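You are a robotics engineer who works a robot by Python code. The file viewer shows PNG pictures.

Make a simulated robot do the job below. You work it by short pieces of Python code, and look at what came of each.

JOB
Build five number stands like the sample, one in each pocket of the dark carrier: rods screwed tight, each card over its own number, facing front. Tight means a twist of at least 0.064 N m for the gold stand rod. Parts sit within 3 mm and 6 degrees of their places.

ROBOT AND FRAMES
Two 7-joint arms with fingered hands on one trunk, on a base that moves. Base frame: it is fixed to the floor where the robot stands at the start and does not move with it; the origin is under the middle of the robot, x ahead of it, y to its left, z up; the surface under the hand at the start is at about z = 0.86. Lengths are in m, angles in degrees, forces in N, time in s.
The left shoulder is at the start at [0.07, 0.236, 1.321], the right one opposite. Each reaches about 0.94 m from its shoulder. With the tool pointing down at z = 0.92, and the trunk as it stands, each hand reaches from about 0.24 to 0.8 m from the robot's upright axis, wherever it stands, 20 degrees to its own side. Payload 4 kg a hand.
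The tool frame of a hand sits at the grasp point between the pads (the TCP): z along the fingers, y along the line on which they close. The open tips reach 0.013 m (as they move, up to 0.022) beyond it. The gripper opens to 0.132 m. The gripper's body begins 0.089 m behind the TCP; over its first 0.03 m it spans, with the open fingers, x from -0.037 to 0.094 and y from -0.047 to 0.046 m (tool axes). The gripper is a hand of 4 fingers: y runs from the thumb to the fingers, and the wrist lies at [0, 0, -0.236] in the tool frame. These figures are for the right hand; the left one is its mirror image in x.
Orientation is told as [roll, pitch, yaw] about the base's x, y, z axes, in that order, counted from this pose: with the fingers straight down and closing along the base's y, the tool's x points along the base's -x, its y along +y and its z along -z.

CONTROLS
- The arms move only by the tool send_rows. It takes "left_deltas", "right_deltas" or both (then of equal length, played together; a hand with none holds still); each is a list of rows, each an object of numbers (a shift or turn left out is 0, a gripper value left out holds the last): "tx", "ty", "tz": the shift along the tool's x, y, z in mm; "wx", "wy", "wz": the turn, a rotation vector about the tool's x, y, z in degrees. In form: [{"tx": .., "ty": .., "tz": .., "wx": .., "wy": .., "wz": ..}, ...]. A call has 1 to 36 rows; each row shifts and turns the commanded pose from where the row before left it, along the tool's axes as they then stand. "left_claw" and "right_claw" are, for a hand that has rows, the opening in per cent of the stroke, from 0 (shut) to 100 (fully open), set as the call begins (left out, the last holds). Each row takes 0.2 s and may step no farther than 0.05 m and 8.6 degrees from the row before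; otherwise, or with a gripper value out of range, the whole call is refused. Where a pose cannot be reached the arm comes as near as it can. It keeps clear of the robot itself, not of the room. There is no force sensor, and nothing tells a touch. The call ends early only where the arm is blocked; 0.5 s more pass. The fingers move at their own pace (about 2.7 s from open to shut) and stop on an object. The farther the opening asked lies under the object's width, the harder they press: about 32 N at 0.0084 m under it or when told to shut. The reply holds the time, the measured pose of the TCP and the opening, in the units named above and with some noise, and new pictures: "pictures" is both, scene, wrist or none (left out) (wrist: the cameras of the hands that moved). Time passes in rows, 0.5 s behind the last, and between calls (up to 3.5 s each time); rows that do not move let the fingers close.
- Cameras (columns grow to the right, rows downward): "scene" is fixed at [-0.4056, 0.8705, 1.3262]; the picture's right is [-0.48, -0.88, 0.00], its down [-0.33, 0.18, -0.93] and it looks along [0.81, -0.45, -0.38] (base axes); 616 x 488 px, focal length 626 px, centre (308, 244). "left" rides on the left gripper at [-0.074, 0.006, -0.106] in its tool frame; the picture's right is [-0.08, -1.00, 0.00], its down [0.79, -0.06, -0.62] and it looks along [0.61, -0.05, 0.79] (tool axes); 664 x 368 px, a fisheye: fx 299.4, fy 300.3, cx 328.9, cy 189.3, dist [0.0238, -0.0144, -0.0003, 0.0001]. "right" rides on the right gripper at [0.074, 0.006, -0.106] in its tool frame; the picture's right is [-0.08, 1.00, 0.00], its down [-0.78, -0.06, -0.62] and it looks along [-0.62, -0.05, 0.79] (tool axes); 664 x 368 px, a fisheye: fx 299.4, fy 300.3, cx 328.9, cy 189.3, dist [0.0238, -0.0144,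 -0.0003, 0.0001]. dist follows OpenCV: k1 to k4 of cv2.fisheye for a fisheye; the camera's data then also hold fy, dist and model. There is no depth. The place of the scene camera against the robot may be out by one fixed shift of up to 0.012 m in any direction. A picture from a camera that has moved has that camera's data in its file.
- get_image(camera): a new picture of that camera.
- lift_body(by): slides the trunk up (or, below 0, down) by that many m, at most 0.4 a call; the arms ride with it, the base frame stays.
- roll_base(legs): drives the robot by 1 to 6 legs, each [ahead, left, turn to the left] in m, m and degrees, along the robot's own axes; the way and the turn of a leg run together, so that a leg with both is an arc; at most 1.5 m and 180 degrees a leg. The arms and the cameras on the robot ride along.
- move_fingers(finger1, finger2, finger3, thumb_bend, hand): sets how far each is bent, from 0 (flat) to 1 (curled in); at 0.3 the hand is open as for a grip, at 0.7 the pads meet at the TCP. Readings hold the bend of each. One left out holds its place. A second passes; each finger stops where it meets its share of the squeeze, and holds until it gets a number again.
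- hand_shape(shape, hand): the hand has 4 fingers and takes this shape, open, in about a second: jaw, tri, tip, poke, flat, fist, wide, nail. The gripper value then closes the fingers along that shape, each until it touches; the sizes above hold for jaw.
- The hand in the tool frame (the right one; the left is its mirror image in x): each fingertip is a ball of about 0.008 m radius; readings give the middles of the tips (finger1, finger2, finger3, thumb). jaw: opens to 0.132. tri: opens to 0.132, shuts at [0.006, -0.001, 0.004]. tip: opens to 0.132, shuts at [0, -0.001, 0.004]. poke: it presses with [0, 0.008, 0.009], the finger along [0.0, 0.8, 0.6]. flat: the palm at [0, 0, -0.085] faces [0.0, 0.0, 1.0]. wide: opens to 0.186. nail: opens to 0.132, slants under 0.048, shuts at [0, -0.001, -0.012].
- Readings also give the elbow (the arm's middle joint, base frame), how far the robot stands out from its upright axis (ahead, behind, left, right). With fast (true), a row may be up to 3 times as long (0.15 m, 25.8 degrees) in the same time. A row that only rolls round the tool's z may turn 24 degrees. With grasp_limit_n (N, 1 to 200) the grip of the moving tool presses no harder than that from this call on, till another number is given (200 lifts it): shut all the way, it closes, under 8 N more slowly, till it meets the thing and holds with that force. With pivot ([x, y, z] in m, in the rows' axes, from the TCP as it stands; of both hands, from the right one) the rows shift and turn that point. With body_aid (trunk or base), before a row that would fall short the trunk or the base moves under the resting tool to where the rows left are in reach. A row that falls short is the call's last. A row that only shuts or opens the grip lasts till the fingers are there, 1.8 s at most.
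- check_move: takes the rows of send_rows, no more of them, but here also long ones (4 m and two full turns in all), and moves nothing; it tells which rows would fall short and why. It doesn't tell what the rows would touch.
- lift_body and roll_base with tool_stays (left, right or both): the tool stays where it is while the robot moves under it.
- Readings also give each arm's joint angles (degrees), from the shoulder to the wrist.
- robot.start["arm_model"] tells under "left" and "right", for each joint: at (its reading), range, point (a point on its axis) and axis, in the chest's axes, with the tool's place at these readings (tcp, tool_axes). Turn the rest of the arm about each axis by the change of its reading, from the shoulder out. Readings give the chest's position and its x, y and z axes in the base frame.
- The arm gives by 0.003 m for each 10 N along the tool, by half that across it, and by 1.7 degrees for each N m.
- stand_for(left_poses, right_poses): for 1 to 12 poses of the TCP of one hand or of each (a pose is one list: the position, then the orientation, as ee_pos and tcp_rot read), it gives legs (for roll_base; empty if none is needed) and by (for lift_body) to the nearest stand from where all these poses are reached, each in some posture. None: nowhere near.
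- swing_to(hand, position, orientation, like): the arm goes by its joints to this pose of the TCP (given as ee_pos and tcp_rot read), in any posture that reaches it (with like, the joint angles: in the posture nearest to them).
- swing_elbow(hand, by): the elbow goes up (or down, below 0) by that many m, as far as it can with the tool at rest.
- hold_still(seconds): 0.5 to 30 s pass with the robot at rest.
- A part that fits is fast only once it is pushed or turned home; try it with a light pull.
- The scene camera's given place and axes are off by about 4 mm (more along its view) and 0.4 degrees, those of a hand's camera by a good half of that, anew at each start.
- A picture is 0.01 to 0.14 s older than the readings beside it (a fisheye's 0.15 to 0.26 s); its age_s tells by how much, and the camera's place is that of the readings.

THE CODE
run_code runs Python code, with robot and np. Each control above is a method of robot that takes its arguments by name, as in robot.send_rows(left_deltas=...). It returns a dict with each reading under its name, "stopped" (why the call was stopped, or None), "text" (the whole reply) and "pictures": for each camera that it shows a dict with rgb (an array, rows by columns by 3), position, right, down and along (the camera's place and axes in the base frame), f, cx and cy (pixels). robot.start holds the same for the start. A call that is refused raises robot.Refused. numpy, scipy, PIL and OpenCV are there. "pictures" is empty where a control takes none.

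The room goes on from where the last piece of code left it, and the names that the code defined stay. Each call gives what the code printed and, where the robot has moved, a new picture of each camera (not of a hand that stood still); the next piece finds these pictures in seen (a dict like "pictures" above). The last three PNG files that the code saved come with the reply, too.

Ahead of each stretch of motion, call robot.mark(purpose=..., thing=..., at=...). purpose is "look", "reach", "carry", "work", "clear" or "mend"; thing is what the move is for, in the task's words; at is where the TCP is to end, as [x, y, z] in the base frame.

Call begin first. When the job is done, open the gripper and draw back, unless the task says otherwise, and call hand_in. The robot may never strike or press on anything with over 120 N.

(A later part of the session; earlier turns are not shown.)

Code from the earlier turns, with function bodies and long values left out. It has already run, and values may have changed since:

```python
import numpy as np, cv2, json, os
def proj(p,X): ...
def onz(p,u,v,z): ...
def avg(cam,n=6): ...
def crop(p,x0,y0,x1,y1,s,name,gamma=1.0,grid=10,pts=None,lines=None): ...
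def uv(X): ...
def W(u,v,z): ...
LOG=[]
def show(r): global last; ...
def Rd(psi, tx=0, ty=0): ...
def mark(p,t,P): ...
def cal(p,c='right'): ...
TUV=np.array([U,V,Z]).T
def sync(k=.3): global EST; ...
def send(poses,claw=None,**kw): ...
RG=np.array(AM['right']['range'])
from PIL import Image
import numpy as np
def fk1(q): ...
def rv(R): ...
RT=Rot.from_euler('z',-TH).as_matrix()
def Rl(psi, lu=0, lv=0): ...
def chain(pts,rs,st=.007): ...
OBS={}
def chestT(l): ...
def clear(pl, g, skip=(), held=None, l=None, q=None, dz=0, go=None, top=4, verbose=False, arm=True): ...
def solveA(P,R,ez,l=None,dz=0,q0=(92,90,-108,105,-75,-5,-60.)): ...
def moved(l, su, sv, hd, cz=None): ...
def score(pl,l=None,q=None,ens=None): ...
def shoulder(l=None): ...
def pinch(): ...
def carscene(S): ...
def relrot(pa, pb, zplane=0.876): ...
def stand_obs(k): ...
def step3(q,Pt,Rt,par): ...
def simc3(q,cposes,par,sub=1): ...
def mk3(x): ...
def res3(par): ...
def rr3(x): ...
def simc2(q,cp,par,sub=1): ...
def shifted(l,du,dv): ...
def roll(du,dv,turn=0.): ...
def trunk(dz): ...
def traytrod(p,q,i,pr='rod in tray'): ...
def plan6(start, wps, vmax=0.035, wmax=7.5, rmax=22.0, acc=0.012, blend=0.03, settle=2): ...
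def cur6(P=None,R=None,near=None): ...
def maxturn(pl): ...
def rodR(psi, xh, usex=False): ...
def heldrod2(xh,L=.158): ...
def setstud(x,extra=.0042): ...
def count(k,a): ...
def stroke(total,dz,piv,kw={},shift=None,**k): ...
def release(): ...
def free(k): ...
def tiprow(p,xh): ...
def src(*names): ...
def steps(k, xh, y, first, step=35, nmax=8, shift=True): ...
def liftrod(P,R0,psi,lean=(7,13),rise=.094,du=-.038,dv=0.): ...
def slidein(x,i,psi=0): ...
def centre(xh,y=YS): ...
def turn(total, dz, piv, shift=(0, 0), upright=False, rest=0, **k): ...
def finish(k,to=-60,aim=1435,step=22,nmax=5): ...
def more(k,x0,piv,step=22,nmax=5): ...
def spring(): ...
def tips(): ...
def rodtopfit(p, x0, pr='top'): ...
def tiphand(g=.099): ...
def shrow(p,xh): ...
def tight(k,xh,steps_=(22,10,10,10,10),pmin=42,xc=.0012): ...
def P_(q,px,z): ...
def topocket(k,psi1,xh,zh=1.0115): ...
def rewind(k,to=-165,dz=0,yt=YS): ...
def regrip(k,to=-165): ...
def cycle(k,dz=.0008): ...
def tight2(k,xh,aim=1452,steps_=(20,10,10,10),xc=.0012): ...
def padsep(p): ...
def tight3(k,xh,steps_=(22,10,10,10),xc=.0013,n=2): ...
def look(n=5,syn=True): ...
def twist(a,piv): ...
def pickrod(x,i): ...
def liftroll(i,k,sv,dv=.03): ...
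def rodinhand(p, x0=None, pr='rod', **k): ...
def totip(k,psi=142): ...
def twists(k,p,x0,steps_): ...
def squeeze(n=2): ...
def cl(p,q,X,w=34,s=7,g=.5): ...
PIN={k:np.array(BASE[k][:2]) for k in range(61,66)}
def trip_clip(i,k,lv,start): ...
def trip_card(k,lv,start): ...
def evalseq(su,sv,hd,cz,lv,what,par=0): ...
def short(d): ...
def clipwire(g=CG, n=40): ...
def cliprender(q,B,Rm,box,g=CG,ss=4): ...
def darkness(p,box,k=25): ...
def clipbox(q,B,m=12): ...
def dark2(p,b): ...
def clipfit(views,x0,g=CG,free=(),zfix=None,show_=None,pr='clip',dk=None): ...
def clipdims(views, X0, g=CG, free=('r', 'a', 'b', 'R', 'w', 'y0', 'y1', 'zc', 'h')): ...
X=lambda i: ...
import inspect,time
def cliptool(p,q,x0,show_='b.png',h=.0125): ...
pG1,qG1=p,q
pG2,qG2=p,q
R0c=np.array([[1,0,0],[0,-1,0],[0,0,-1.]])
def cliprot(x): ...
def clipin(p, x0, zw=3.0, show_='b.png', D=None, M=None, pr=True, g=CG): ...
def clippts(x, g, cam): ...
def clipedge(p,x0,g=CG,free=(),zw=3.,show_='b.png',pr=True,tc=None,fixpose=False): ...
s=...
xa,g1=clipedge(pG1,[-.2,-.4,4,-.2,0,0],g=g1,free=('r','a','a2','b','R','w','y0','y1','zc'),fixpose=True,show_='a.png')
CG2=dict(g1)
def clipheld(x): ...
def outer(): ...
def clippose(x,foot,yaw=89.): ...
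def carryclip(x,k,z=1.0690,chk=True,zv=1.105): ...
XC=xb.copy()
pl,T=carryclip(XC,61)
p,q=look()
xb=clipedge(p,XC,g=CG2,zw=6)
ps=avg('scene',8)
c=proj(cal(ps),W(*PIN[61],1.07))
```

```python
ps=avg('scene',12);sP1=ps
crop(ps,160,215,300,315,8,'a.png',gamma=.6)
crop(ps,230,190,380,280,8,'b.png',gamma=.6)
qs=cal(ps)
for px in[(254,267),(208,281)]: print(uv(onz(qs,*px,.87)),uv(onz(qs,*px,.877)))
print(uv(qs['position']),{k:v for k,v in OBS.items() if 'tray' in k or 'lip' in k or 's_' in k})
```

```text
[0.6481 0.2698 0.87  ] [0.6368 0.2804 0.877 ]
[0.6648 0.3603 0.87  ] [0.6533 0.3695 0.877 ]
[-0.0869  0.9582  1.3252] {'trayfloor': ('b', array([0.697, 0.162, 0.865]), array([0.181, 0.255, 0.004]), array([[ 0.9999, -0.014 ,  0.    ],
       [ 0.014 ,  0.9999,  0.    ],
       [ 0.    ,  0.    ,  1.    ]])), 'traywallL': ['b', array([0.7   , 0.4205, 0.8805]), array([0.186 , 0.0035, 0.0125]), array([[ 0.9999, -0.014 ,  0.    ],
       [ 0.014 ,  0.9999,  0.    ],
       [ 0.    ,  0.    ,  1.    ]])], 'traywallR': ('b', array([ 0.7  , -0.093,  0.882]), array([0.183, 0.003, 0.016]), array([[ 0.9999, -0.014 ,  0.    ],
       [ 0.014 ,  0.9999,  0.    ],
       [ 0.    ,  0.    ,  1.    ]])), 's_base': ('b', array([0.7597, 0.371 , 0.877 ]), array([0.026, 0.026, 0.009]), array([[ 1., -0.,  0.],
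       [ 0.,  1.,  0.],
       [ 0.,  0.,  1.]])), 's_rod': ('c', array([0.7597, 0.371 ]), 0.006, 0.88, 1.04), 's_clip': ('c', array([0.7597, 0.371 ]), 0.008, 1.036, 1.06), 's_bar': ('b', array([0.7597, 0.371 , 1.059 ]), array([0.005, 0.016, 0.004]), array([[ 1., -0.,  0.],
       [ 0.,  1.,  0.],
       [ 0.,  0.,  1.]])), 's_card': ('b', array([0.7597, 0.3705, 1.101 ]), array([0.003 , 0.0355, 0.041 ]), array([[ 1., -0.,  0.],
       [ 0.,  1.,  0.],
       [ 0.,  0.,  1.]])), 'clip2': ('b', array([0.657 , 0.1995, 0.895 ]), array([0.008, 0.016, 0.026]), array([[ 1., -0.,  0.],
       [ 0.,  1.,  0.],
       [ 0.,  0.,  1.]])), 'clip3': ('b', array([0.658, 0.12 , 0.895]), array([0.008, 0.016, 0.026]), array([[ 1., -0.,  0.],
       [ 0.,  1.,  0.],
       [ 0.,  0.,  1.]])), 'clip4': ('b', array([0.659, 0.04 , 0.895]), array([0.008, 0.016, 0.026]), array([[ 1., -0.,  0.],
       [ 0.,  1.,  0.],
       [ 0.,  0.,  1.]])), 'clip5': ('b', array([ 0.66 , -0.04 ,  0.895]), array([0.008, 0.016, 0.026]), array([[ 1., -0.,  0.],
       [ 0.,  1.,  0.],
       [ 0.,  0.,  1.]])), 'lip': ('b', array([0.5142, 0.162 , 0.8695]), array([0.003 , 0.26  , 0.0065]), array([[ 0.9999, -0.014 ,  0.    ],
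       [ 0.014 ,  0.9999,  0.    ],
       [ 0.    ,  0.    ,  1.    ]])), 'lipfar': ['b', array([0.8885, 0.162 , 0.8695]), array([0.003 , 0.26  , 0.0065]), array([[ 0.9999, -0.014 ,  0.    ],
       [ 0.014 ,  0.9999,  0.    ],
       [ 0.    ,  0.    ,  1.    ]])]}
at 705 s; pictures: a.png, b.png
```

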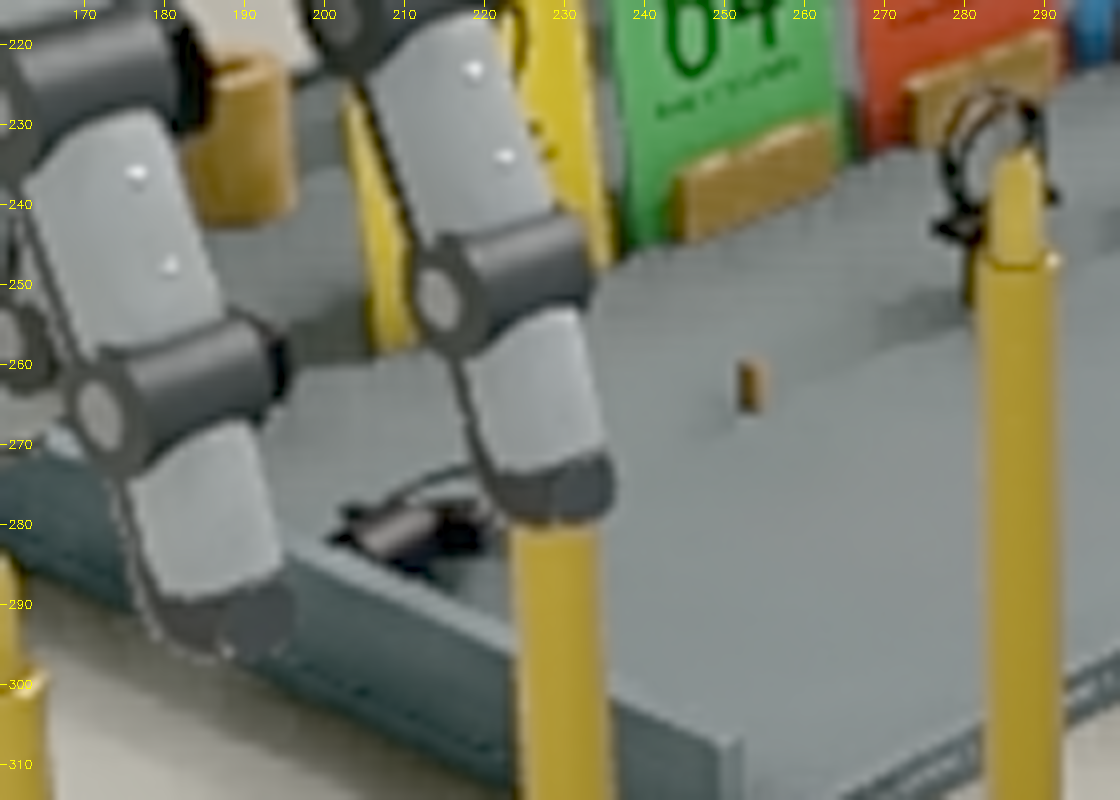

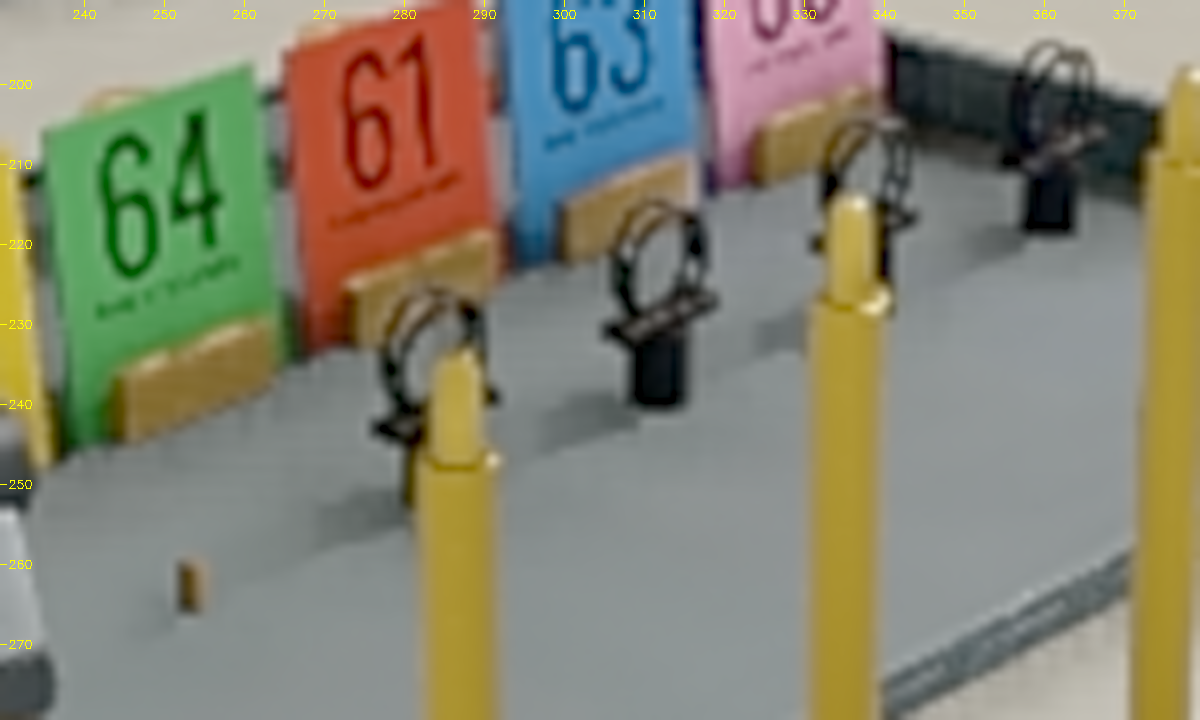

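```python
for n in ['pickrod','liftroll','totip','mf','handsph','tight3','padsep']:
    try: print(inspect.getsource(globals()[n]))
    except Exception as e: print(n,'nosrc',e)
seen_=None
for i,l in enumerate(LOG):
    k=(l.get('right_shape'),round(l.get('right_finger_gap',0),3))
    if k!=seen_ and l.get('right_shape') not in('tip',):
        print(i,l['clock'],k,np.round(1000*np.array(l['right_fingertips']),0).astype(int).tolist(),l['right_bend'])
    seen_=k
```

```text
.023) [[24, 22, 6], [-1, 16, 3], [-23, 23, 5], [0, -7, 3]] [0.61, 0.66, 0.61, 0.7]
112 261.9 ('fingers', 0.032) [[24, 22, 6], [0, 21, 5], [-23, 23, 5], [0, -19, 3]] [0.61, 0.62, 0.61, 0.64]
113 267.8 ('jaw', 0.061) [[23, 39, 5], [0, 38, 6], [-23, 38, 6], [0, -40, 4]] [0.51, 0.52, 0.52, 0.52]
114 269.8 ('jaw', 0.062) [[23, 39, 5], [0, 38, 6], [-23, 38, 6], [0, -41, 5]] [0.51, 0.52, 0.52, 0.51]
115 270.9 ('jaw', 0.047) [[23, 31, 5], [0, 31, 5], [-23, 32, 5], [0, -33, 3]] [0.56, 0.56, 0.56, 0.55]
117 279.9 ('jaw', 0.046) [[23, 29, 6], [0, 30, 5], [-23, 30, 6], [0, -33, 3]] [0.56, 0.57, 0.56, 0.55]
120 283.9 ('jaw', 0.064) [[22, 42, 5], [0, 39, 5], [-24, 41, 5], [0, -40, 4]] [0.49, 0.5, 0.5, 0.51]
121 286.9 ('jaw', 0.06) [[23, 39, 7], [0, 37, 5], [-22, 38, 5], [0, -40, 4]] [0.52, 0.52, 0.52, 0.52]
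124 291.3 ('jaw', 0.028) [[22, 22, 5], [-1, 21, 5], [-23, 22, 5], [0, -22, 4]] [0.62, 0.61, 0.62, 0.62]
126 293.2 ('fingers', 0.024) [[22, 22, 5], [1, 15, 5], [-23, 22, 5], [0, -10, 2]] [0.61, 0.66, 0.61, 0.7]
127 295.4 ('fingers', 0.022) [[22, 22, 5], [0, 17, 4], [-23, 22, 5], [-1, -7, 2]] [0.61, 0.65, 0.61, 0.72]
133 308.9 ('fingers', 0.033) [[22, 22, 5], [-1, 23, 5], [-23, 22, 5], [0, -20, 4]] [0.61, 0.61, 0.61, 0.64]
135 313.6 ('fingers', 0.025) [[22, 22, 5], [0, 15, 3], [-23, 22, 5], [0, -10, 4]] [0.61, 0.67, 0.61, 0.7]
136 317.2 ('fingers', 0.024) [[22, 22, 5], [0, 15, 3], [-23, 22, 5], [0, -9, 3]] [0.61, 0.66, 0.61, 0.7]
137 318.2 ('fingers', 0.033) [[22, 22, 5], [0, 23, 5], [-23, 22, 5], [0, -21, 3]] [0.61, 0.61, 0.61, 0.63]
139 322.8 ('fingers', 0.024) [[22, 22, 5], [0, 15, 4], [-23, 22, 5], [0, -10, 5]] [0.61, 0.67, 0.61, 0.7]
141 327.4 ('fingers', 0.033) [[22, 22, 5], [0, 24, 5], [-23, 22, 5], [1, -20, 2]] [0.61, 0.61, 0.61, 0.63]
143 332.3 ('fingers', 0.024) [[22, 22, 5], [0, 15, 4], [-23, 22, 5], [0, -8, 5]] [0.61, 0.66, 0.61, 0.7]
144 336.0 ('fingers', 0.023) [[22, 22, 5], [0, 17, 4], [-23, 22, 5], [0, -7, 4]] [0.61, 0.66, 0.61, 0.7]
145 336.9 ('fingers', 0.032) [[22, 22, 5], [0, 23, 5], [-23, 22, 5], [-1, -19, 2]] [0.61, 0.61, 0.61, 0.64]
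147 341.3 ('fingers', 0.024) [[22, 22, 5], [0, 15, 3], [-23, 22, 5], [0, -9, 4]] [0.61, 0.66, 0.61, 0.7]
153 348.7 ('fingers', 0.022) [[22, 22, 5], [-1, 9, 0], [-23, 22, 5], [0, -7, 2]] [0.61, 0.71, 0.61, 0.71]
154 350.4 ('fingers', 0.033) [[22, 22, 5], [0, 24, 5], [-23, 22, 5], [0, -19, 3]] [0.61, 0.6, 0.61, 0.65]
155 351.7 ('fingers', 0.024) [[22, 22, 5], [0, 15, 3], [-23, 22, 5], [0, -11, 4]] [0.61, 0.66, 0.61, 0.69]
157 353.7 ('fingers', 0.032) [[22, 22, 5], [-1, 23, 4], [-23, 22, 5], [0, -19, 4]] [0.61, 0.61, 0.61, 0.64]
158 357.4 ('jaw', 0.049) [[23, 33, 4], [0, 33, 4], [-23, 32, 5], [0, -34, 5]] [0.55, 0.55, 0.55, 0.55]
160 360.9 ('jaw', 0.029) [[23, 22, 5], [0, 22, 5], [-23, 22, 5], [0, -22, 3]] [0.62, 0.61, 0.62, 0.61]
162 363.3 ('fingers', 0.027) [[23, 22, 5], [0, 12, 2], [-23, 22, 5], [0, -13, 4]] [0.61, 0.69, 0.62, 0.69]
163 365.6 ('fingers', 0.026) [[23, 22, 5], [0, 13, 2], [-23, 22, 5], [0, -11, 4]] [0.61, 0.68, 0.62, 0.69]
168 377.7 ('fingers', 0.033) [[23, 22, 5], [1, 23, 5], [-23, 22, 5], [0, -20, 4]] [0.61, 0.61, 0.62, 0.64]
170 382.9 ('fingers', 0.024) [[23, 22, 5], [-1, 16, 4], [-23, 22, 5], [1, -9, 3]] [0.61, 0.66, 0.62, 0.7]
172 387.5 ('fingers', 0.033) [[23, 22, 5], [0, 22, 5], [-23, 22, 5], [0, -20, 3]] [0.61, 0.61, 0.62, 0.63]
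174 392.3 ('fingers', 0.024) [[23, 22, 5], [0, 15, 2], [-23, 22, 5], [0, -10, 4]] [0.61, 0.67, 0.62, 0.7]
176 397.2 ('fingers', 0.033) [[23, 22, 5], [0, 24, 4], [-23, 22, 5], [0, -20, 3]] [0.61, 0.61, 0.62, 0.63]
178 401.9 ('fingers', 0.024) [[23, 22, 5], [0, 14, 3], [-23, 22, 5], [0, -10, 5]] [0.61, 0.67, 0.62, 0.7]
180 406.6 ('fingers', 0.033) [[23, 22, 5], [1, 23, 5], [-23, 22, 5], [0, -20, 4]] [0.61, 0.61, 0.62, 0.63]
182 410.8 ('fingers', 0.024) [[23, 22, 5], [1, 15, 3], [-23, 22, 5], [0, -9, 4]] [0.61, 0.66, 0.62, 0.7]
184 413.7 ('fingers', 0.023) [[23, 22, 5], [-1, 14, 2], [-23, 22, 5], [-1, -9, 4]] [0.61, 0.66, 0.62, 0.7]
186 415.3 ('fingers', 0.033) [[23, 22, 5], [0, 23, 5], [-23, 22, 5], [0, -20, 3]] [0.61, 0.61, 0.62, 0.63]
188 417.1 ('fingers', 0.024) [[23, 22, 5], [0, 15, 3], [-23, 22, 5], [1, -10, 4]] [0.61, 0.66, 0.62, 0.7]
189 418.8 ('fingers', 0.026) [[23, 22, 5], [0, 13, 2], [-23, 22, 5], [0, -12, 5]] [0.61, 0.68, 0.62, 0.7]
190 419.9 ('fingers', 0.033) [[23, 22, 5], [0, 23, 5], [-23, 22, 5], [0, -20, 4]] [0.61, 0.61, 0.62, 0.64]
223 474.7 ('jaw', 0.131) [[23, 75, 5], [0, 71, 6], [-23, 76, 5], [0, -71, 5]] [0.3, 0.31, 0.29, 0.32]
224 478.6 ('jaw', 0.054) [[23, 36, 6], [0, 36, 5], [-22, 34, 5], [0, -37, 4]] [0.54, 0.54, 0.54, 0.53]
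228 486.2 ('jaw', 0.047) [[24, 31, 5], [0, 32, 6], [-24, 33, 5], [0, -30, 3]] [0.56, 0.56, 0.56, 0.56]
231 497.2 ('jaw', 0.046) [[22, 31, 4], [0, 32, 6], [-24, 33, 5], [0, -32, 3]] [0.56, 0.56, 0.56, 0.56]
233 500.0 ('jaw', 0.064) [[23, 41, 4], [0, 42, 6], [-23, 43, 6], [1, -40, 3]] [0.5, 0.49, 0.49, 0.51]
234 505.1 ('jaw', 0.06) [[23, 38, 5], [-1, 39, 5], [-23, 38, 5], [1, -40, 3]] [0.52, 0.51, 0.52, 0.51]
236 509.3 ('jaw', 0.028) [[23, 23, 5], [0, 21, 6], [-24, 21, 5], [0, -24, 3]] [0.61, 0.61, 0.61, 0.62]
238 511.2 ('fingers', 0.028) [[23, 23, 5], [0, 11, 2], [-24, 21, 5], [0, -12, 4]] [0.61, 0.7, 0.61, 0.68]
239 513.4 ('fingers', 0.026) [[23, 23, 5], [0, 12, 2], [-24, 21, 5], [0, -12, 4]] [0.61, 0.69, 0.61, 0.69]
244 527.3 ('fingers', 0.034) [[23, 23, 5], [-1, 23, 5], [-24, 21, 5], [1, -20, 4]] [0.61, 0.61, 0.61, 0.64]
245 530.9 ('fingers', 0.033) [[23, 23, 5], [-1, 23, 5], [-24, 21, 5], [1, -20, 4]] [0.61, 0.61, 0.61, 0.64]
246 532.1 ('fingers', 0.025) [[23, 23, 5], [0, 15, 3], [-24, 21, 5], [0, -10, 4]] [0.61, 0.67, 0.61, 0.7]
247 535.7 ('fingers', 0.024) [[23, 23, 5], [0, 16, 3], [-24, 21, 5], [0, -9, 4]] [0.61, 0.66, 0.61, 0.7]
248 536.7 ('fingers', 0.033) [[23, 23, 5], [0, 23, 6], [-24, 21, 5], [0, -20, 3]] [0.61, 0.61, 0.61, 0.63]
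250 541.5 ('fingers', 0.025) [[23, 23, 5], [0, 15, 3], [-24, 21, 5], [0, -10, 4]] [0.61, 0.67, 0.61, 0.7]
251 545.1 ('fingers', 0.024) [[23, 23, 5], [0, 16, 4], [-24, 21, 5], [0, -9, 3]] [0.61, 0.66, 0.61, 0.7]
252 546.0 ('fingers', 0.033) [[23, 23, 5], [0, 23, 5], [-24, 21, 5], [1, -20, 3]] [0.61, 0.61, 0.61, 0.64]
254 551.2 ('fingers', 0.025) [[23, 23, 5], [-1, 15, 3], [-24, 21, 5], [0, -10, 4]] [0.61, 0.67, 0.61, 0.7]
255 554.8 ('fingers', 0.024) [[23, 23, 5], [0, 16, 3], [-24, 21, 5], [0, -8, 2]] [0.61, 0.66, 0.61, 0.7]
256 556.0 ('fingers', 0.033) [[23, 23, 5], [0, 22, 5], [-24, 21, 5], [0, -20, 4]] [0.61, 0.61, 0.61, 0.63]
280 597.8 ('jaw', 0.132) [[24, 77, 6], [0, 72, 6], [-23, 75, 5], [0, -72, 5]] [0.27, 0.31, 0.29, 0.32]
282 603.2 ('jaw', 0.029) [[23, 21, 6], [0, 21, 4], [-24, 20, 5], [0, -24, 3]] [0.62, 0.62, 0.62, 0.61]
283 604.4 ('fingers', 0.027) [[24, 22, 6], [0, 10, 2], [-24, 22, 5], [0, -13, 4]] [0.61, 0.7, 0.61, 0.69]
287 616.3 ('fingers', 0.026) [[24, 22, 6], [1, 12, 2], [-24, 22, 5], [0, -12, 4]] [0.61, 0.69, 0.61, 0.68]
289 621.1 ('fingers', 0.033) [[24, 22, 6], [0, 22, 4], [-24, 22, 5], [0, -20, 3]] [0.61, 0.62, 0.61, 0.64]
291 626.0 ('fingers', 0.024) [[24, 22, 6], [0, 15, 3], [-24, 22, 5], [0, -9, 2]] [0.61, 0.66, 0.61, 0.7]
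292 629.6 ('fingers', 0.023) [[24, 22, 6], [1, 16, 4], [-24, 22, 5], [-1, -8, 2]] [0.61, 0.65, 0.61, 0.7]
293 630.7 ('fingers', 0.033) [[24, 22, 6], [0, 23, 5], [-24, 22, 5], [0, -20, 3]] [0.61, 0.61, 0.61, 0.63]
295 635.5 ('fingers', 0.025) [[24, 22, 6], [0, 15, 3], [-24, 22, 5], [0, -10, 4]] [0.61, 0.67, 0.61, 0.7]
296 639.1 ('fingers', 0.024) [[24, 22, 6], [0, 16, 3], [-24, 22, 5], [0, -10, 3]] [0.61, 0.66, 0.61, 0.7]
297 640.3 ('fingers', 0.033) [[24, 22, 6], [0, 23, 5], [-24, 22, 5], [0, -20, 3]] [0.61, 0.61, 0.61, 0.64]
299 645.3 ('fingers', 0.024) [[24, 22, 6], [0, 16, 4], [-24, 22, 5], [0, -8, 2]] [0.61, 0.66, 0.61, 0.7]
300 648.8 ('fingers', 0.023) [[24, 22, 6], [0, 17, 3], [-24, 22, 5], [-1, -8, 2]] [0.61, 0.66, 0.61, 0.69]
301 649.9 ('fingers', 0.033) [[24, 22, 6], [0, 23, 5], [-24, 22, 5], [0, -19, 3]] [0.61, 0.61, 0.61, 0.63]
at 705 s; pictures: none, as the robot has not moved
```

```python
print(set(l.get('right_shape') for l in LOG))
seen_=None
for i,l in enumerate(LOG[:112]):
    k=(l.get('right_shape'),round(l.get('right_finger_gap',0),3))
    if k!=seen_:
        print(i,l['clock'],k,np.round(1000*np.array(l['right_fingertips']),0).astype(int).tolist(),l['right_bend'])
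    seen_=k
```

```text
{'tip', 'jaw', 'fingers'}
0 5.1 ('jaw', 0.132) [[23, 74, 5], [-1, 74, 5], [-23, 73, 4], [0, -74, 4]] [0.3, 0.3, 0.3, 0.3]
1 9.3 ('jaw', 0.068) [[24, 42, 5], [0, 42, 5], [-24, 42, 5], [0, -44, 3]] [0.49, 0.49, 0.49, 0.5]
4 14.1 ('jaw', 0.047) [[23, 31, 5], [-1, 32, 5], [-24, 31, 6], [0, -32, 3]] [0.56, 0.56, 0.56, 0.55]
5 25.2 ('jaw', 0.0) [[23, -4, 1], [1, 10, 7], [-23, -4, 1], [0, -1, 1]] [0.76, 0.68, 0.75, 0.7]
6 42.2 ('jaw', 0.061) [[23, 39, 5], [0, 40, 5], [-24, 39, 6], [0, -40, 4]] [0.51, 0.51, 0.51, 0.51]
8 45.7 ('jaw', 0.049) [[23, 32, 5], [0, 30, 4], [-23, 31, 6], [0, -35, 3]] [0.56, 0.56, 0.56, 0.54]
9 48.9 ('jaw', 0.048) [[23, 32, 5], [0, 30, 4], [-23, 31, 6], [0, -35, 5]] [0.56, 0.56, 0.56, 0.55]
10 52.1 ('jaw', 0.043) [[23, 30, 5], [0, 30, 5], [-24, 30, 5], [0, -31, 4]] [0.57, 0.57, 0.57, 0.57]
11 54.8 ('jaw', 0.06) [[22, 38, 5], [0, 37, 5], [-24, 39, 4], [0, -40, 3]] [0.52, 0.52, 0.52, 0.52]
13 57.3 ('jaw', 0.05) [[23, 33, 5], [0, 32, 6], [-23, 32, 5], [0, -35, 4]] [0.55, 0.55, 0.55, 0.55]
14 59.8 ('jaw', 0.048) [[23, 32, 5], [0, 31, 5], [-22, 31, 5], [0, -34, 4]] [0.56, 0.56, 0.56, 0.55]
20 69.0 ('jaw', 0.068) [[23, 40, 5], [0, 42, 5], [-23, 40, 6], [0, -45, 3]] [0.51, 0.49, 0.51, 0.49]
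21 73.5 ('jaw', 0.066) [[23, 41, 5], [-1, 40, 4], [-23, 41, 5], [0, -43, 4]] [0.5, 0.5, 0.5, 0.5]
22 74.4 ('tip', 0.132) [[23, 96, -7], [0, 73, 6], [-23, 96, -6], [-1, -74, 5]] [0.09, 0.3, 0.08, 0.31]
23 76.7 ('tip', 0.06) [[23, 100, -9], [0, 35, 4], [-24, 102, -11], [0, -42, 3]] [0.04, 0.54, 0.02, 0.5]
24 79.0 ('tip', 0.062) [[23, 102, -13], [0, 39, 5], [-24, 102, -12], [0, -42, 4]] [0.02, 0.51, 0.0, 0.51]
25 80.1 ('tip', 0.063) [[23, 102, -13], [0, 39, 5], [-24, 102, -12], [0, -42, 4]] [0.02, 0.51, 0.0, 0.51]
26 81.5 ('tip', 0.052) [[23, 102, -13], [0, 34, 5], [-24, 102, -12], [0, -34, 2]] [0.02, 0.54, 0.01, 0.54]
27 82.8 ('tip', 0.046) [[23, 78, 3], [0, 32, 4], [-23, 80, 3], [0, -32, 4]] [0.26, 0.56, 0.24, 0.56]
29 89.7 ('tip', 0.048) [[23, 80, 2], [0, 31, 5], [-22, 81, 2], [0, -34, 4]] [0.24, 0.56, 0.24, 0.55]
31 93.6 ('tip', 0.063) [[24, 99, -9], [-1, 39, 5], [-23, 103, -12], [0, -41, 3]] [0.04, 0.51, 0.0, 0.51]
34 97.3 ('jaw', 0.131) [[23, 75, 6], [0, 73, 5], [-23, 74, 5], [0, -71, 5]] [0.29, 0.31, 0.29, 0.32]
35 99.6 ('jaw', 0.063) [[23, 38, 6], [0, 40, 5], [-23, 38, 5], [0, -43, 3]] [0.52, 0.51, 0.52, 0.5]
37 102.3 ('jaw', 0.047) [[23, 33, 5], [0, 32, 5], [-23, 32, 6], [0, -33, 4]] [0.55, 0.56, 0.56, 0.56]
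38 103.8 ('jaw', 0.046) [[23, 33, 5], [0, 31, 7], [-23, 32, 6], [0, -33, 4]] [0.56, 0.56, 0.56, 0.56]
41 110.6 ('jaw', 0.062) [[23, 39, 5], [1, 40, 5], [-23, 40, 6], [0, -41, 4]] [0.52, 0.51, 0.51, 0.52]
42 113.8 ('jaw', 0.057) [[23, 37, 4], [0, 36, 5], [-23, 37, 5], [0, -38, 3]] [0.53, 0.53, 0.52, 0.52]
43 115.4 ('jaw', 0.058) [[23, 37, 4], [0, 36, 5], [-23, 37, 5], [0, -38, 3]] [0.53, 0.53, 0.52, 0.52]
44 116.7 ('jaw', 0.048) [[23, 29, 5], [0, 28, 5], [-22, 29, 5], [0, -35, 3]] [0.57, 0.57, 0.57, 0.54]
48 129.6 ('jaw', 0.063) [[24, 39, 5], [0, 40, 4], [-22, 41, 5], [0, -41, 4]] [0.51, 0.51, 0.5, 0.51]
49 134.2 ('jaw', 0.062) [[24, 39, 5], [-1, 39, 5], [-23, 39, 5], [0, -40, 3]] [0.51, 0.51, 0.51, 0.51]
51 136.9 ('jaw', 0.047) [[23, 31, 6], [1, 32, 5], [-23, 32, 5], [0, -33, 3]] [0.56, 0.56, 0.56, 0.56]
52 144.0 ('jaw', 0.037) [[23, 27, 5], [0, 26, 5], [-23, 26, 6], [0, -28, 3]] [0.59, 0.59, 0.59, 0.59]
53 147.1 ('jaw', 0.06) [[23, 38, 4], [1, 38, 5], [-23, 38, 5], [0, -40, 3]] [0.52, 0.52, 0.52, 0.52]
55 149.8 ('jaw', 0.047) [[23, 32, 4], [0, 32, 4], [-22, 33, 5], [1, -32, 3]] [0.56, 0.56, 0.56, 0.56]
61 162.0 ('jaw', 0.062) [[23, 41, 5], [0, 39, 5], [-23, 39, 5], [0, -40, 4]] [0.5, 0.51, 0.51, 0.52]
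62 163.5 ('jaw', 0.061) [[23, 39, 6], [0, 39, 5], [-24, 38, 6], [0, -40, 4]] [0.51, 0.51, 0.52, 0.52]
63 169.0 ('jaw', 0.031) [[23, 24, 5], [0, 24, 5], [-24, 23, 5], [0, -25, 4]] [0.61, 0.6, 0.61, 0.61]
71 184.6 ('jaw', 0.029) [[23, 23, 4], [-1, 23, 5], [-24, 23, 5], [0, -24, 4]] [0.61, 0.61, 0.61, 0.61]
72 186.7 ('jaw', 0.002) [[24, -8, -3], [0, 17, 6], [-23, -7, -2], [-1, -6, 1]] [0.78, 0.64, 0.78, 0.71]
73 187.9 ('fingers', 0.031) [[23, 24, 4], [0, 14, 4], [-23, 24, 5], [0, -16, 3]] [0.6, 0.66, 0.6, 0.65]
74 188.9 ('fingers', 0.024) [[23, 24, 4], [0, 16, 5], [-23, 24, 5], [0, -8, 4]] [0.6, 0.65, 0.6, 0.7]
75 190.2 ('fingers', 0.03) [[23, 24, 4], [0, 8, 2], [-23, 24, 5], [0, -15, 5]] [0.6, 0.71, 0.6, 0.69]
76 191.2 ('fingers', 0.026) [[23, 24, 4], [0, 14, 3], [-23, 24, 5], [0, -10, 3]] [0.6, 0.67, 0.6, 0.69]
77 192.4 ('fingers', 0.035) [[23, 24, 4], [0, 18, 5], [-23, 24, 5], [0, -20, 3]] [0.6, 0.64, 0.6, 0.63]
78 194.3 ('fingers', 0.024) [[23, 24, 4], [0, 16, 5], [-23, 24, 5], [0, -7, 4]] [0.6, 0.65, 0.6, 0.7]
79 195.4 ('fingers', 0.035) [[23, 24, 4], [0, 18, 5], [-23, 24, 5], [0, -20, 3]] [0.6, 0.64, 0.6, 0.63]
80 197.1 ('fingers', 0.027) [[23, 24, 4], [0, 13, 3], [-23, 24, 5], [0, -11, 4]] [0.6, 0.68, 0.6, 0.7]
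83 205.4 ('fingers', 0.026) [[23, 24, 4], [0, 13, 3], [-23, 24, 5], [0, -11, 3]] [0.6, 0.67, 0.6, 0.7]
89 217.8 ('fingers', 0.034) [[23, 24, 4], [-1, 6, 1], [-23, 24, 5], [0, -19, 3]] [0.6, 0.72, 0.6, 0.65]
90 219.1 ('jaw', 0.024) [[23, 24, 4], [1, 9, 1], [-23, 24, 5], [0, -22, 4]] [0.6, 0.71, 0.6, 0.63]
91 220.2 ('fingers', 0.034) [[24, 22, 6], [0, 21, 4], [-23, 22, 5], [-1, -21, 3]] [0.61, 0.62, 0.61, 0.63]
93 224.7 ('fingers', 0.024) [[24, 22, 6], [1, 15, 4], [-23, 23, 5], [-1, -8, 4]] [0.61, 0.66, 0.61, 0.7]
95 229.2 ('fingers', 0.033) [[24, 22, 6], [0, 21, 5], [-23, 23, 5], [1, -19, 2]] [0.61, 0.62, 0.61, 0.64]
97 234.0 ('fingers', 0.024) [[24, 22, 6], [0, 15, 4], [-23, 23, 5], [0, -9, 4]] [0.61, 0.66, 0.61, 0.7]
98 237.6 ('fingers', 0.023) [[24, 22, 6], [0, 16, 5], [-23, 23, 5], [0, -8, 4]] [0.61, 0.66, 0.61, 0.7]
99 238.6 ('fingers', 0.033) [[24, 22, 6], [0, 21, 5], [-23, 23, 5], [0, -20, 2]] [0.61, 0.62, 0.61, 0.64]
101 243.4 ('fingers', 0.024) [[24, 22, 6], [0, 15, 3], [-23, 23, 5], [0, -10, 3]] [0.61, 0.66, 0.61, 0.7]
102 247.1 ('fingers', 0.023) [[24, 22, 6], [0, 15, 3], [-23, 23, 5], [0, -8, 4]] [0.61, 0.66, 0.61, 0.71]
103 248.1 ('fingers', 0.034) [[24, 22, 6], [0, 21, 5], [-23, 23, 5], [0, -20, 3]] [0.61, 0.62, 0.61, 0.63]
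104 251.6 ('fingers', 0.033) [[24, 22, 6], [0, 21, 6], [-23, 23, 5], [0, -20, 3]] [0.61, 0.62, 0.61, 0.63]
105 252.7 ('fingers', 0.024) [[24, 22, 6], [0, 15, 3], [-23, 23, 5], [0, -9, 4]] [0.61, 0.66, 0.61, 0.7]
106 254.7 ('fingers', 0.023) [[24, 22, 6], [0, 16, 4], [-23, 23, 5], [0, -9, 4]] [0.61, 0.66, 0.61, 0.7]
107 256.5 ('fingers', 0.024) [[24, 22, 6], [0, 6, 0], [-23, 23, 5], [0, -9, 4]] [0.61, 0.72, 0.61, 0.7]
108 257.8 ('fingers', 0.035) [[24, 22, 6], [0, 21, 3], [-23, 23, 5], [0, -22, 4]] [0.61, 0.62, 0.61, 0.62]
110 259.6 ('fingers', 0.024) [[24, 22, 6], [0, 15, 2], [-23, 23, 5], [0, -9, 4]] [0.61, 0.67, 0.61, 0.7]
111 261.0 ('fingers', 0.023) [[24, 22, 6], [-1, 16, 3], [-23, 23, 5], [0, -7, 3]] [0.61, 0.66, 0.61, 0.7]
at 705 s; pictures: none, as the robot has not moved
```

```python
seen_=None
for i,l in enumerate(LOG):
    k=(l.get('right_shape'),round(l.get('right_finger_gap',0),3))
    if k!=seen_ and k[0]=='tip':
        print(i,l['clock'],k[1],np.round(1000*np.array(l['right_fingertips']),1).tolist(),l['right_bend'])
    seen_=k
print(last['text'])
```

```text
22 74.4 0.132 [[23.3, 95.8, -7.4], [-0.2, 73.4, 6.5], [-22.9, 96.4, -6.5], [-0.6, -74.1, 4.7]] [0.09, 0.3, 0.08, 0.31]
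23 76.7 0.06 [[23.0, 99.5, -9.2], [0.4, 34.9, 4.1], [-23.6, 102.4, -11.1], [-0.4, -42.2, 2.7]] [0.04, 0.54, 0.02, 0.5]
24 79.0 0.062 [[22.7, 101.5, -12.9], [0.4, 39.1, 4.7], [-23.5, 101.7, -12.1], [-0.2, -41.7, 4.2]] [0.02, 0.51, 0.0, 0.51]
25 80.1 0.063 [[22.7, 101.5, -12.9], [0.4, 39.1, 4.7], [-23.5, 101.7, -12.1], [-0.2, -41.7, 4.2]] [0.02, 0.51, 0.0, 0.51]
26 81.5 0.052 [[22.7, 101.5, -12.9], [-0.1, 34.5, 5.3], [-23.5, 101.7, -12.1], [0.0, -34.2, 2.1]] [0.02, 0.54, 0.01, 0.54]
27 82.8 0.046 [[22.7, 78.3, 3.3], [0.2, 31.9, 4.4], [-22.9, 80.4, 3.3], [0.5, -32.5, 4.1]] [0.26, 0.56, 0.24, 0.56]
29 89.7 0.048 [[22.7, 80.4, 1.9], [-0.5, 30.9, 5.2], [-22.5, 81.3, 2.0], [-0.4, -34.0, 3.9]] [0.24, 0.56, 0.24, 0.55]
31 93.6 0.063 [[23.6, 99.4, -9.1], [-1.1, 39.2, 4.8], [-22.7, 102.7, -12.2], [-0.3, -40.9, 3.4]] [0.04, 0.51, 0.0, 0.51]
192 422.2 0.132 [[23.4, 98.9, -10.0], [-0.4, 73.1, 5.8], [-22.6, 99.6, -9.0], [0.5, -71.8, 5.7]] [0.05, 0.31, 0.05, 0.31]
193 429.8 0.008 [[22.7, 76.6, 3.7], [-0.7, 10.9, 4.1], [-23.0, 78.0, 3.6], [0.8, -11.0, 3.0]] [0.27, 0.69, 0.26, 0.68]
196 433.9 0.026 [[22.8, 99.1, -9.5], [-0.6, 21.5, 4.9], [-23.1, 98.9, -9.2], [-0.5, -22.0, 4.0]] [0.04, 0.62, 0.04, 0.62]
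198 436.0 0.006 [[22.9, 93.8, -5.0], [0.1, 10.9, 4.2], [-22.6, 91.9, -3.3], [-0.7, -12.2, 3.1]] [0.1, 0.69, 0.13, 0.68]
199 437.6 0.007 [[23.0, 77.4, 3.1], [0.4, 9.8, 4.2], [-22.6, 78.5, 3.6], [0.1, -12.2, 2.2]] [0.27, 0.69, 0.26, 0.68]
200 438.9 0.033 [[23.2, 94.3, -6.8], [-0.4, 25.8, 5.0], [-23.4, 95.4, -5.4], [0.4, -24.8, 4.0]] [0.1, 0.6, 0.09, 0.61]
201 441.0 0.034 [[22.8, 101.2, -10.5], [0.3, 24.5, 5.5], [-23.0, 100.4, -10.1], [0.0, -24.9, 3.4]] [0.02, 0.6, 0.02, 0.6]
203 443.9 0.01 [[23.6, 89.2, -0.8], [-0.4, 10.7, 3.4], [-22.8, 91.0, -2.9], [-0.1, -12.3, 2.2]] [0.14, 0.69, 0.12, 0.67]
206 448.0 0.009 [[22.5, 74.0, 4.8], [0.3, 10.8, 4.4], [-22.7, 84.6, 1.3], [0.2, -10.8, 1.9]] [0.3, 0.69, 0.18, 0.68]
207 449.7 0.032 [[22.3, 101.8, -11.8], [0.3, 23.5, 5.3], [-22.6, 102.5, -12.2], [0.0, -26.0, 4.7]] [0.02, 0.61, 0.01, 0.6]
210 456.1 0.008 [[22.8, 80.0, 2.6], [-0.3, 11.7, 3.8], [-22.9, 80.0, 3.2], [-0.1, -10.3, 2.3]] [0.24, 0.68, 0.24, 0.69]
212 458.7 0.009 [[23.1, 77.7, 4.4], [-0.3, 11.7, 3.8], [-22.8, 78.1, 2.8], [0.2, -10.4, 2.3]] [0.27, 0.68, 0.26, 0.69]
213 460.9 0.0 [[23.2, 82.0, 0.9], [-0.6, 6.4, 5.3], [-22.5, 88.6, 0.2], [-0.2, -5.1, 1.7]] [0.22, 0.71, 0.16, 0.7]
214 462.1 0.032 [[23.7, 101.4, -10.8], [-0.2, 23.6, 5.5], [-22.6, 102.5, -12.9], [0.2, -25.0, 3.7]] [0.02, 0.6, 0.01, 0.6]
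217 467.9 0.008 [[22.9, 77.4, 3.5], [0.2, 11.4, 4.1], [-23.5, 80.6, 3.0], [-0.1, -10.6, 2.1]] [0.26, 0.68, 0.24, 0.68]
220 471.3 0.006 [[22.9, 76.5, 3.7], [-0.2, 3.1, 2.1], [-23.1, 76.9, 4.1], [0.6, -7.1, 1.0]] [0.27, 0.73, 0.27, 0.69]
221 471.9 0.0 [[22.6, 101.7, -11.3], [0.3, 5.7, 4.8], [-22.3, 100.8, -9.9], [0.5, -10.1, 4.3]] [0.02, 0.71, 0.03, 0.7]
222 473.8 0.031 [[22.8, 101.7, -12.0], [0.2, 24.9, 5.2], [-23.8, 101.7, -12.4], [-0.6, -25.2, 3.5]] [0.01, 0.6, 0.02, 0.61]
258 559.2 0.131 [[22.9, 99.9, -9.2], [0.4, 72.3, 5.7], [-23.0, 98.5, -10.1], [-0.1, -70.9, 4.7]] [0.04, 0.31, 0.05, 0.32]
260 565.8 0.009 [[22.0, 89.6, -3.2], [-0.3, 11.7, 3.8], [-23.2, 92.0, -2.8], [0.3, -11.2, 1.8]] [0.15, 0.68, 0.13, 0.68]
261 568.0 0.01 [[23.2, 77.6, 4.2], [-0.3, 11.7, 3.8], [-22.5, 77.2, 4.3], [0.3, -11.2, 1.8]] [0.26, 0.68, 0.27, 0.68]
262 569.7 0.032 [[23.1, 97.0, -7.4], [-0.9, 23.8, 4.4], [-23.5, 99.0, -9.2], [-0.7, -25.3, 4.3]] [0.05, 0.6, 0.04, 0.61]
264 572.4 0.009 [[23.2, 86.6, -0.5], [0.0, 11.4, 4.9], [-22.5, 87.9, -0.5], [0.8, -12.3, 3.3]] [0.17, 0.68, 0.15, 0.68]
265 574.1 0.008 [[22.9, 77.8, 4.1], [-0.4, 8.9, 4.3], [-22.9, 88.9, -0.9], [0.8, -11.0, 2.3]] [0.26, 0.7, 0.14, 0.68]
266 575.4 0.032 [[23.2, 102.2, -12.7], [0.2, 24.0, 5.8], [-22.6, 103.4, -12.0], [0.4, -25.7, 3.5]] [0.01, 0.6, 0.01, 0.6]
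268 578.0 0.004 [[22.5, 92.7, -3.8], [-0.3, 4.3, 2.1], [-22.9, 91.8, -4.0], [0.7, -8.9, 1.3]] [0.11, 0.72, 0.12, 0.69]
269 579.5 0.0 [[22.4, 83.8, 1.6], [-0.8, 3.8, 5.3], [-22.8, 89.2, -1.0], [-0.1, -6.8, 3.0]] [0.19, 0.71, 0.15, 0.71]
270 580.8 0.032 [[22.5, 99.7, -9.5], [0.4, 23.5, 4.8], [-23.2, 101.6, -12.2], [0.2, -24.6, 3.3]] [0.03, 0.6, 0.01, 0.6]
275 587.9 0.006 [[23.8, 88.9, -2.5], [-0.2, 11.1, 5.2], [-23.4, 88.2, -2.0], [-0.2, -12.1, 2.7]] [0.15, 0.69, 0.15, 0.68]
277 591.4 0.032 [[22.7, 99.1, -9.3], [-0.7, 24.5, 4.6], [-23.0, 98.5, -9.6], [0.6, -25.7, 3.3]] [0.04, 0.6, 0.03, 0.6]
303 653.3 0.13 [[22.6, 100.0, -10.0], [0.0, 72.4, 6.1], [-23.1, 95.9, -7.1], [0.4, -72.5, 5.1]] [0.05, 0.31, 0.09, 0.32]
304 653.9 0.131 [[23.2, 102.2, -12.3], [-0.3, 74.6, 5.0], [-23.4, 102.0, -12.4], [0.2, -76.3, 2.3]] [0.01, 0.3, 0.01, 0.3]
305 659.6 0.009 [[23.2, 102.2, -12.3], [0.1, 13.0, 5.6], [-23.4, 102.0, -12.4], [0.2, -12.7, 2.7]] [0.02, 0.67, 0.01, 0.68]
310 669.3 0.0 [[22.6, 100.9, -10.6], [-0.4, 6.7, 5.0], [-22.7, 101.1, -11.4], [-0.5, -7.1, 4.2]] [0.03, 0.7, 0.02, 0.7]
311 670.5 0.032 [[22.7, 98.6, -7.4], [0.0, 24.3, 6.0], [-22.8, 102.4, -11.9], [0.3, -25.8, 4.4]] [0.05, 0.6, 0.01, 0.6]
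312 671.8 0.031 [[22.7, 98.6, -7.4], [0.0, 24.3, 6.0], [-22.8, 102.4, -11.9], [0.6, -24.7, 4.0]] [0.05, 0.6, 0.01, 0.61]
314 674.6 0.007 [[22.6, 86.7, -0.4], [0.5, 10.9, 4.6], [-22.8, 88.5, -0.4], [-0.5, -11.9, 2.6]] [0.17, 0.69, 0.16, 0.68]
317 678.3 0.027 [[22.7, 99.2, -9.4], [-0.7, 20.2, 5.3], [-23.3, 101.8, -11.3], [0.5, -22.2, 3.8]] [0.04, 0.62, 0.02, 0.62]
318 681.2 0.029 [[22.5, 99.9, -9.7], [0.1, 24.2, 5.5], [-23.3, 101.8, -11.3], [0.5, -25.1, 4.0]] [0.02, 0.6, 0.02, 0.61]
320 683.6 0.007 [[22.6, 88.3, -1.2], [0.1, 10.5, 4.7], [-23.4, 85.8, 0.1], [-0.6, -11.0, 3.2]] [0.16, 0.69, 0.18, 0.68]
323 687.4 0.031 [[22.6, 100.0, -9.6], [0.1, 23.7, 4.8], [-23.5, 103.2, -12.6], [-0.5, -24.8, 3.7]] [0.03, 0.6, 0.0, 0.61]
328 697.3 0.011 [[22.9, 90.3, -2.0], [0.0, 13.4, 4.5], [-23.0, 88.9, -2.2], [-0.3, -12.4, 1.3]] [0.14, 0.67, 0.16, 0.66]
332 705.3 0.0 [[23.0, 78.1, 3.5], [0.4, 2.7, 4.6], [-22.8, 78.5, 2.7], [0.0, -6.6, 2.1]] [0.27, 0.72, 0.26, 0.71]
clock: 705.3
left_ee_pos: [-0.4418, 0.6212, 1.3541]
left_tcp_rot: [-61.5, 9.2, 78.8]
left_finger_gap: 0.132
left_shape: jaw
left_bend: [0.3, 0.3, 0.3, 0.3]
left_fingertips: [[-0.0231, 0.0733, 0.0048], [-0.0002, 0.0736, 0.0051], [0.023, 0.074, 0.0042], [0.0003, -0.0754, 0.0042]]
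left_joint angles: [55.6, 142.6, -61.2, 129.1, -40.5, 84.9, -131.7]
left_elbow: [-0.6702, 0.3489, 1.5668]
right_ee_pos: [0.1406, 0.7472, 1.0869]
right_tcp_rot: [4.6, -1.4, 108.9]
right_finger_gap: 0.0
right_shape: tip
right_bend: [0.27, 0.72, 0.26, 0.71]
right_fingertips: [[0.023, 0.0781, 0.0035], [0.0004, 0.0027, 0.0046], [-0.0228, 0.0785, 0.0027], [0.0, -0.0066, 0.0021]]
right_joint angles: [104.5, 26.0, -114.3, 92.9, -68.2, 15.7, 24.9]
right_elbow: [0.2976, 0.5024, 1.4798]
right joints allow a turn about the tool's z of: [150.0, -210.0]
trunk travel left (down, up): [-0.89, 0.05]
robot x, y, heading: [-0.1888, 0.2857, 66.5]
stands out: [0.612, 0.288, 0.63, 0.44]
chest position: [-0.1892, 0.2918, 1.4102]
chest axes: [[0.3927, 0.9197, -0.0021], [-0.9197, 0.3927, -0.0011], [-0.0002, 0.0024, 1.0]]
at 705 s; pictures: none, as the robot has not moved
```

```python
print(RG.T); print(shoulder())
b=[194,268,228,292];g_=sP1['frgb'].mean(2)[b[1]:b[3],b[0]:b[2]]
qs=cal(sP1)
D=np.clip((118-g_)/90,0,1)
yy,xx=np.mgrid[b[1]:b[3],b[0]:b[2]]
M=~((yy>282+(xx-196)*.52-1)|(xx>221.5)|((xx>217)&(yy<279-(221.5-xx)*1.2)))
def lyR(yaw,tilt=-2.5):
    a=np.array([np.cos(np.radians(yaw)),np.sin(np.radians(yaw)),0]);a=a*np.cos(np.radians(tilt))+[0,0,np.sin(np.radians(tilt))];x=np.cross([0,0,1],a);x/=np.linalg.norm(x);return TUV@np.c_[x,np.cross(a,x),a]
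res=[]
for yaw in range(0,360,15):
    R=lyR(yaw);best=None
    for du in np.arange(-.024,.025,.004):
        for dv in np.arange(-.024,.025,.004):
            B=W(.655+du,.365+dv,.8762)-R[:,2]*.022;e=(((cliprender(qs,B,R,b,CG2,ss=2)-D)*M)**2).sum()
            if best is None or e<best[0]: best=(e,yaw,uv(B))
    res.append(best)
res.sort(key=lambda r:r[0]);print(res[:6])
ims=[np.dstack([1-D,1-r,1-r])*(.5+.5*M[...,None]) for r in [cliprender(qs,W(*x[2]),lyR(x[1]),b,CG2) for x in res[:3]]]
Image.fromarray(cv2.resize((np.hstack(ims)*255).astype(np.uint8),None,fx=12,fy=12,interpolation=cv2.INTER_NEAREST)).save('a.png')
crop(sP1,*b,28,'b.png',gamma=.5)
```

```text
[[ -66.  -23. -147.    2.  -84. -115. -172.]
 [ 170.  147.  147.  144.   84.  115.  172.]]
[0.1401 0.2249 1.4103]
[(np.float32(53.43759), 345, array([0.6218, 0.3707, 0.8772])), (np.float32(53.662003), 195, array([0.6642, 0.3707, 0.8772])), (np.float32(53.975475), 30, array([0.616 , 0.35  , 0.8772])), (np.float32(54.38076), 0, array([0.613 , 0.365 , 0.8772])), (np.float32(55.180283), 15, array([0.6138, 0.3553, 0.8772])), (np.float32(56.169952), 210, array([0.662 , 0.376 , 0.8772]))]
at 705 s; pictures: a.png, b.png
```

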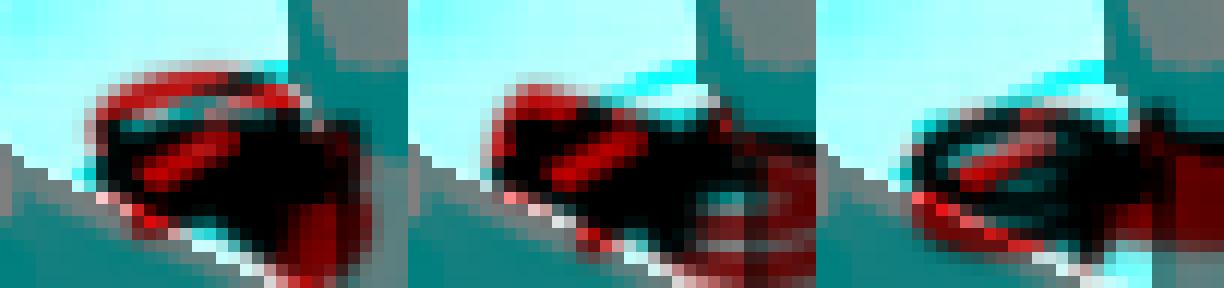

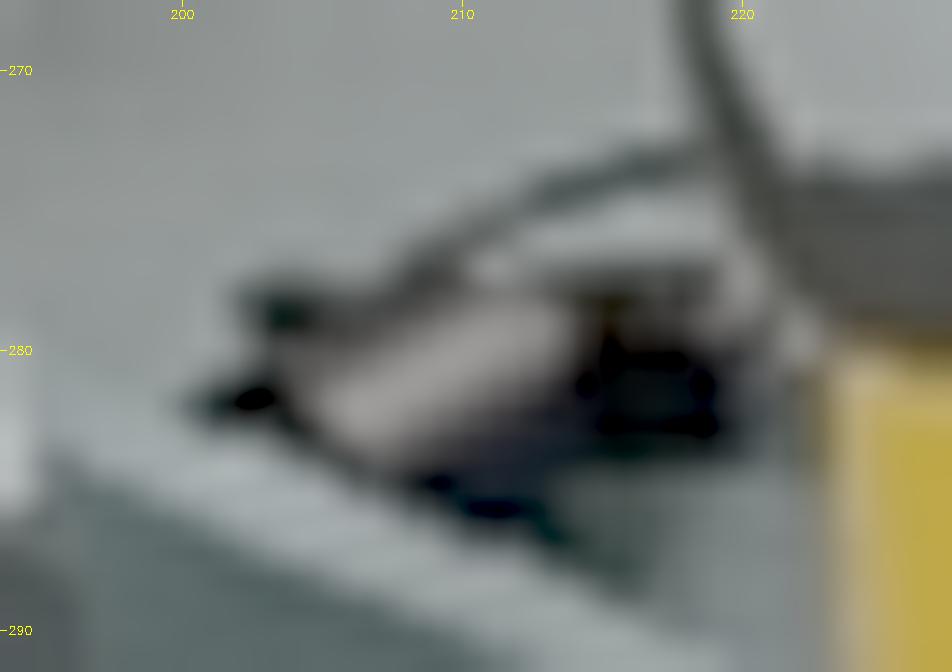

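```python
def Rp(psi,pitch): return Rd(psi,0,pitch)
print(np.round(RT@Rp(179,90),2))
def tryik(P,R,l,ezs=(1.15,1.25,1.35,1.42),q0s=((100,40,-110,95,-60,15,20),(60,40,-60,90,0,40,0),(60,30,-90,90,-30,60,60),(60,30,-90,90,30,-60,-60))):
    out=[];c,A=chestT(l);qn=np.array(l['right_joint angles'],float);off=fk1(qn)[0]-A.T@(RT@np.array(l['right_ee_pos'])-c)
    for ez in ezs:
        for q0 in q0s:
            q=solveA(P,R,ez,l,q0=q0);q=(q+180)%360-180;p_,t,pts,ax=fk1(q);e=np.linalg.norm(p_-(A.T@(RT@P-c)+off))+.2*np.linalg.norm(rv(A.T@RT@R@t.T));mg=np.minimum(q-RG[:,0],RG[:,1]-q).min()
            if e<.002 and mg>0: out.append((round(mg),np.round(q).astype(int).tolist(),np.round(A@pts[3]+c,2).tolist()))
    u=[];[u.append(o) for o in sorted(out,reverse=True) if o not in u];return u[:3]
for (su,sv,hd) in [(.141,.224,46.7),(.141,0,46.7),(0,0.1,46.7),(-.1,0,46.7)]:
    l=moved(last,su,sv,hd)
    for k in(61,62,63,65):
        print((su,sv),k,tryik(W(*PIN[k],1.06),Rp(179,90),l)[:2])
```

```text
[[ 0.   -0.02  1.  ]
 [-0.   -1.   -0.02]
 [ 1.    0.   -0.  ]]
(0.141, 0.224) 61 []
(0.141, 0.224) 62 []
(0.141, 0.224) 63 []
(0.141, 0.224) 65 [(7, [-46, 8, -30, 126, 77, 17, 94], [0.01, 0.03, 1.15])]
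(0.141, 0) 61 []
(0.141, 0) 62 []
(0.141, 0) 63 []
(0.141, 0) 65 []
(0, 0.1) 61 [(14, [64, -2, -111, 46, 1, -101, -148], [0.18, 0.36, 1.25])]
(0, 0.1) 62 [(1, [64, 14, -104, 73, -22, -114, -128], [0.25, 0.29, 1.25])]
(0, 0.1) 63 []
(0, 0.1) 65 []
(-0.1, 0) 61 []
(-0.1, 0) 62 []
(-0.1, 0) 63 [(18, [67, 10, -105, 51, -49, -97, -103], [0.14, 0.22, 1.27]), (3, [33, -20, -2, 46, 63, 18, 90], [-0.05, 0.23, 1.16])]
(-0.1, 0) 65 []
at 705 s; pictures: none, as the robot has not moved
```

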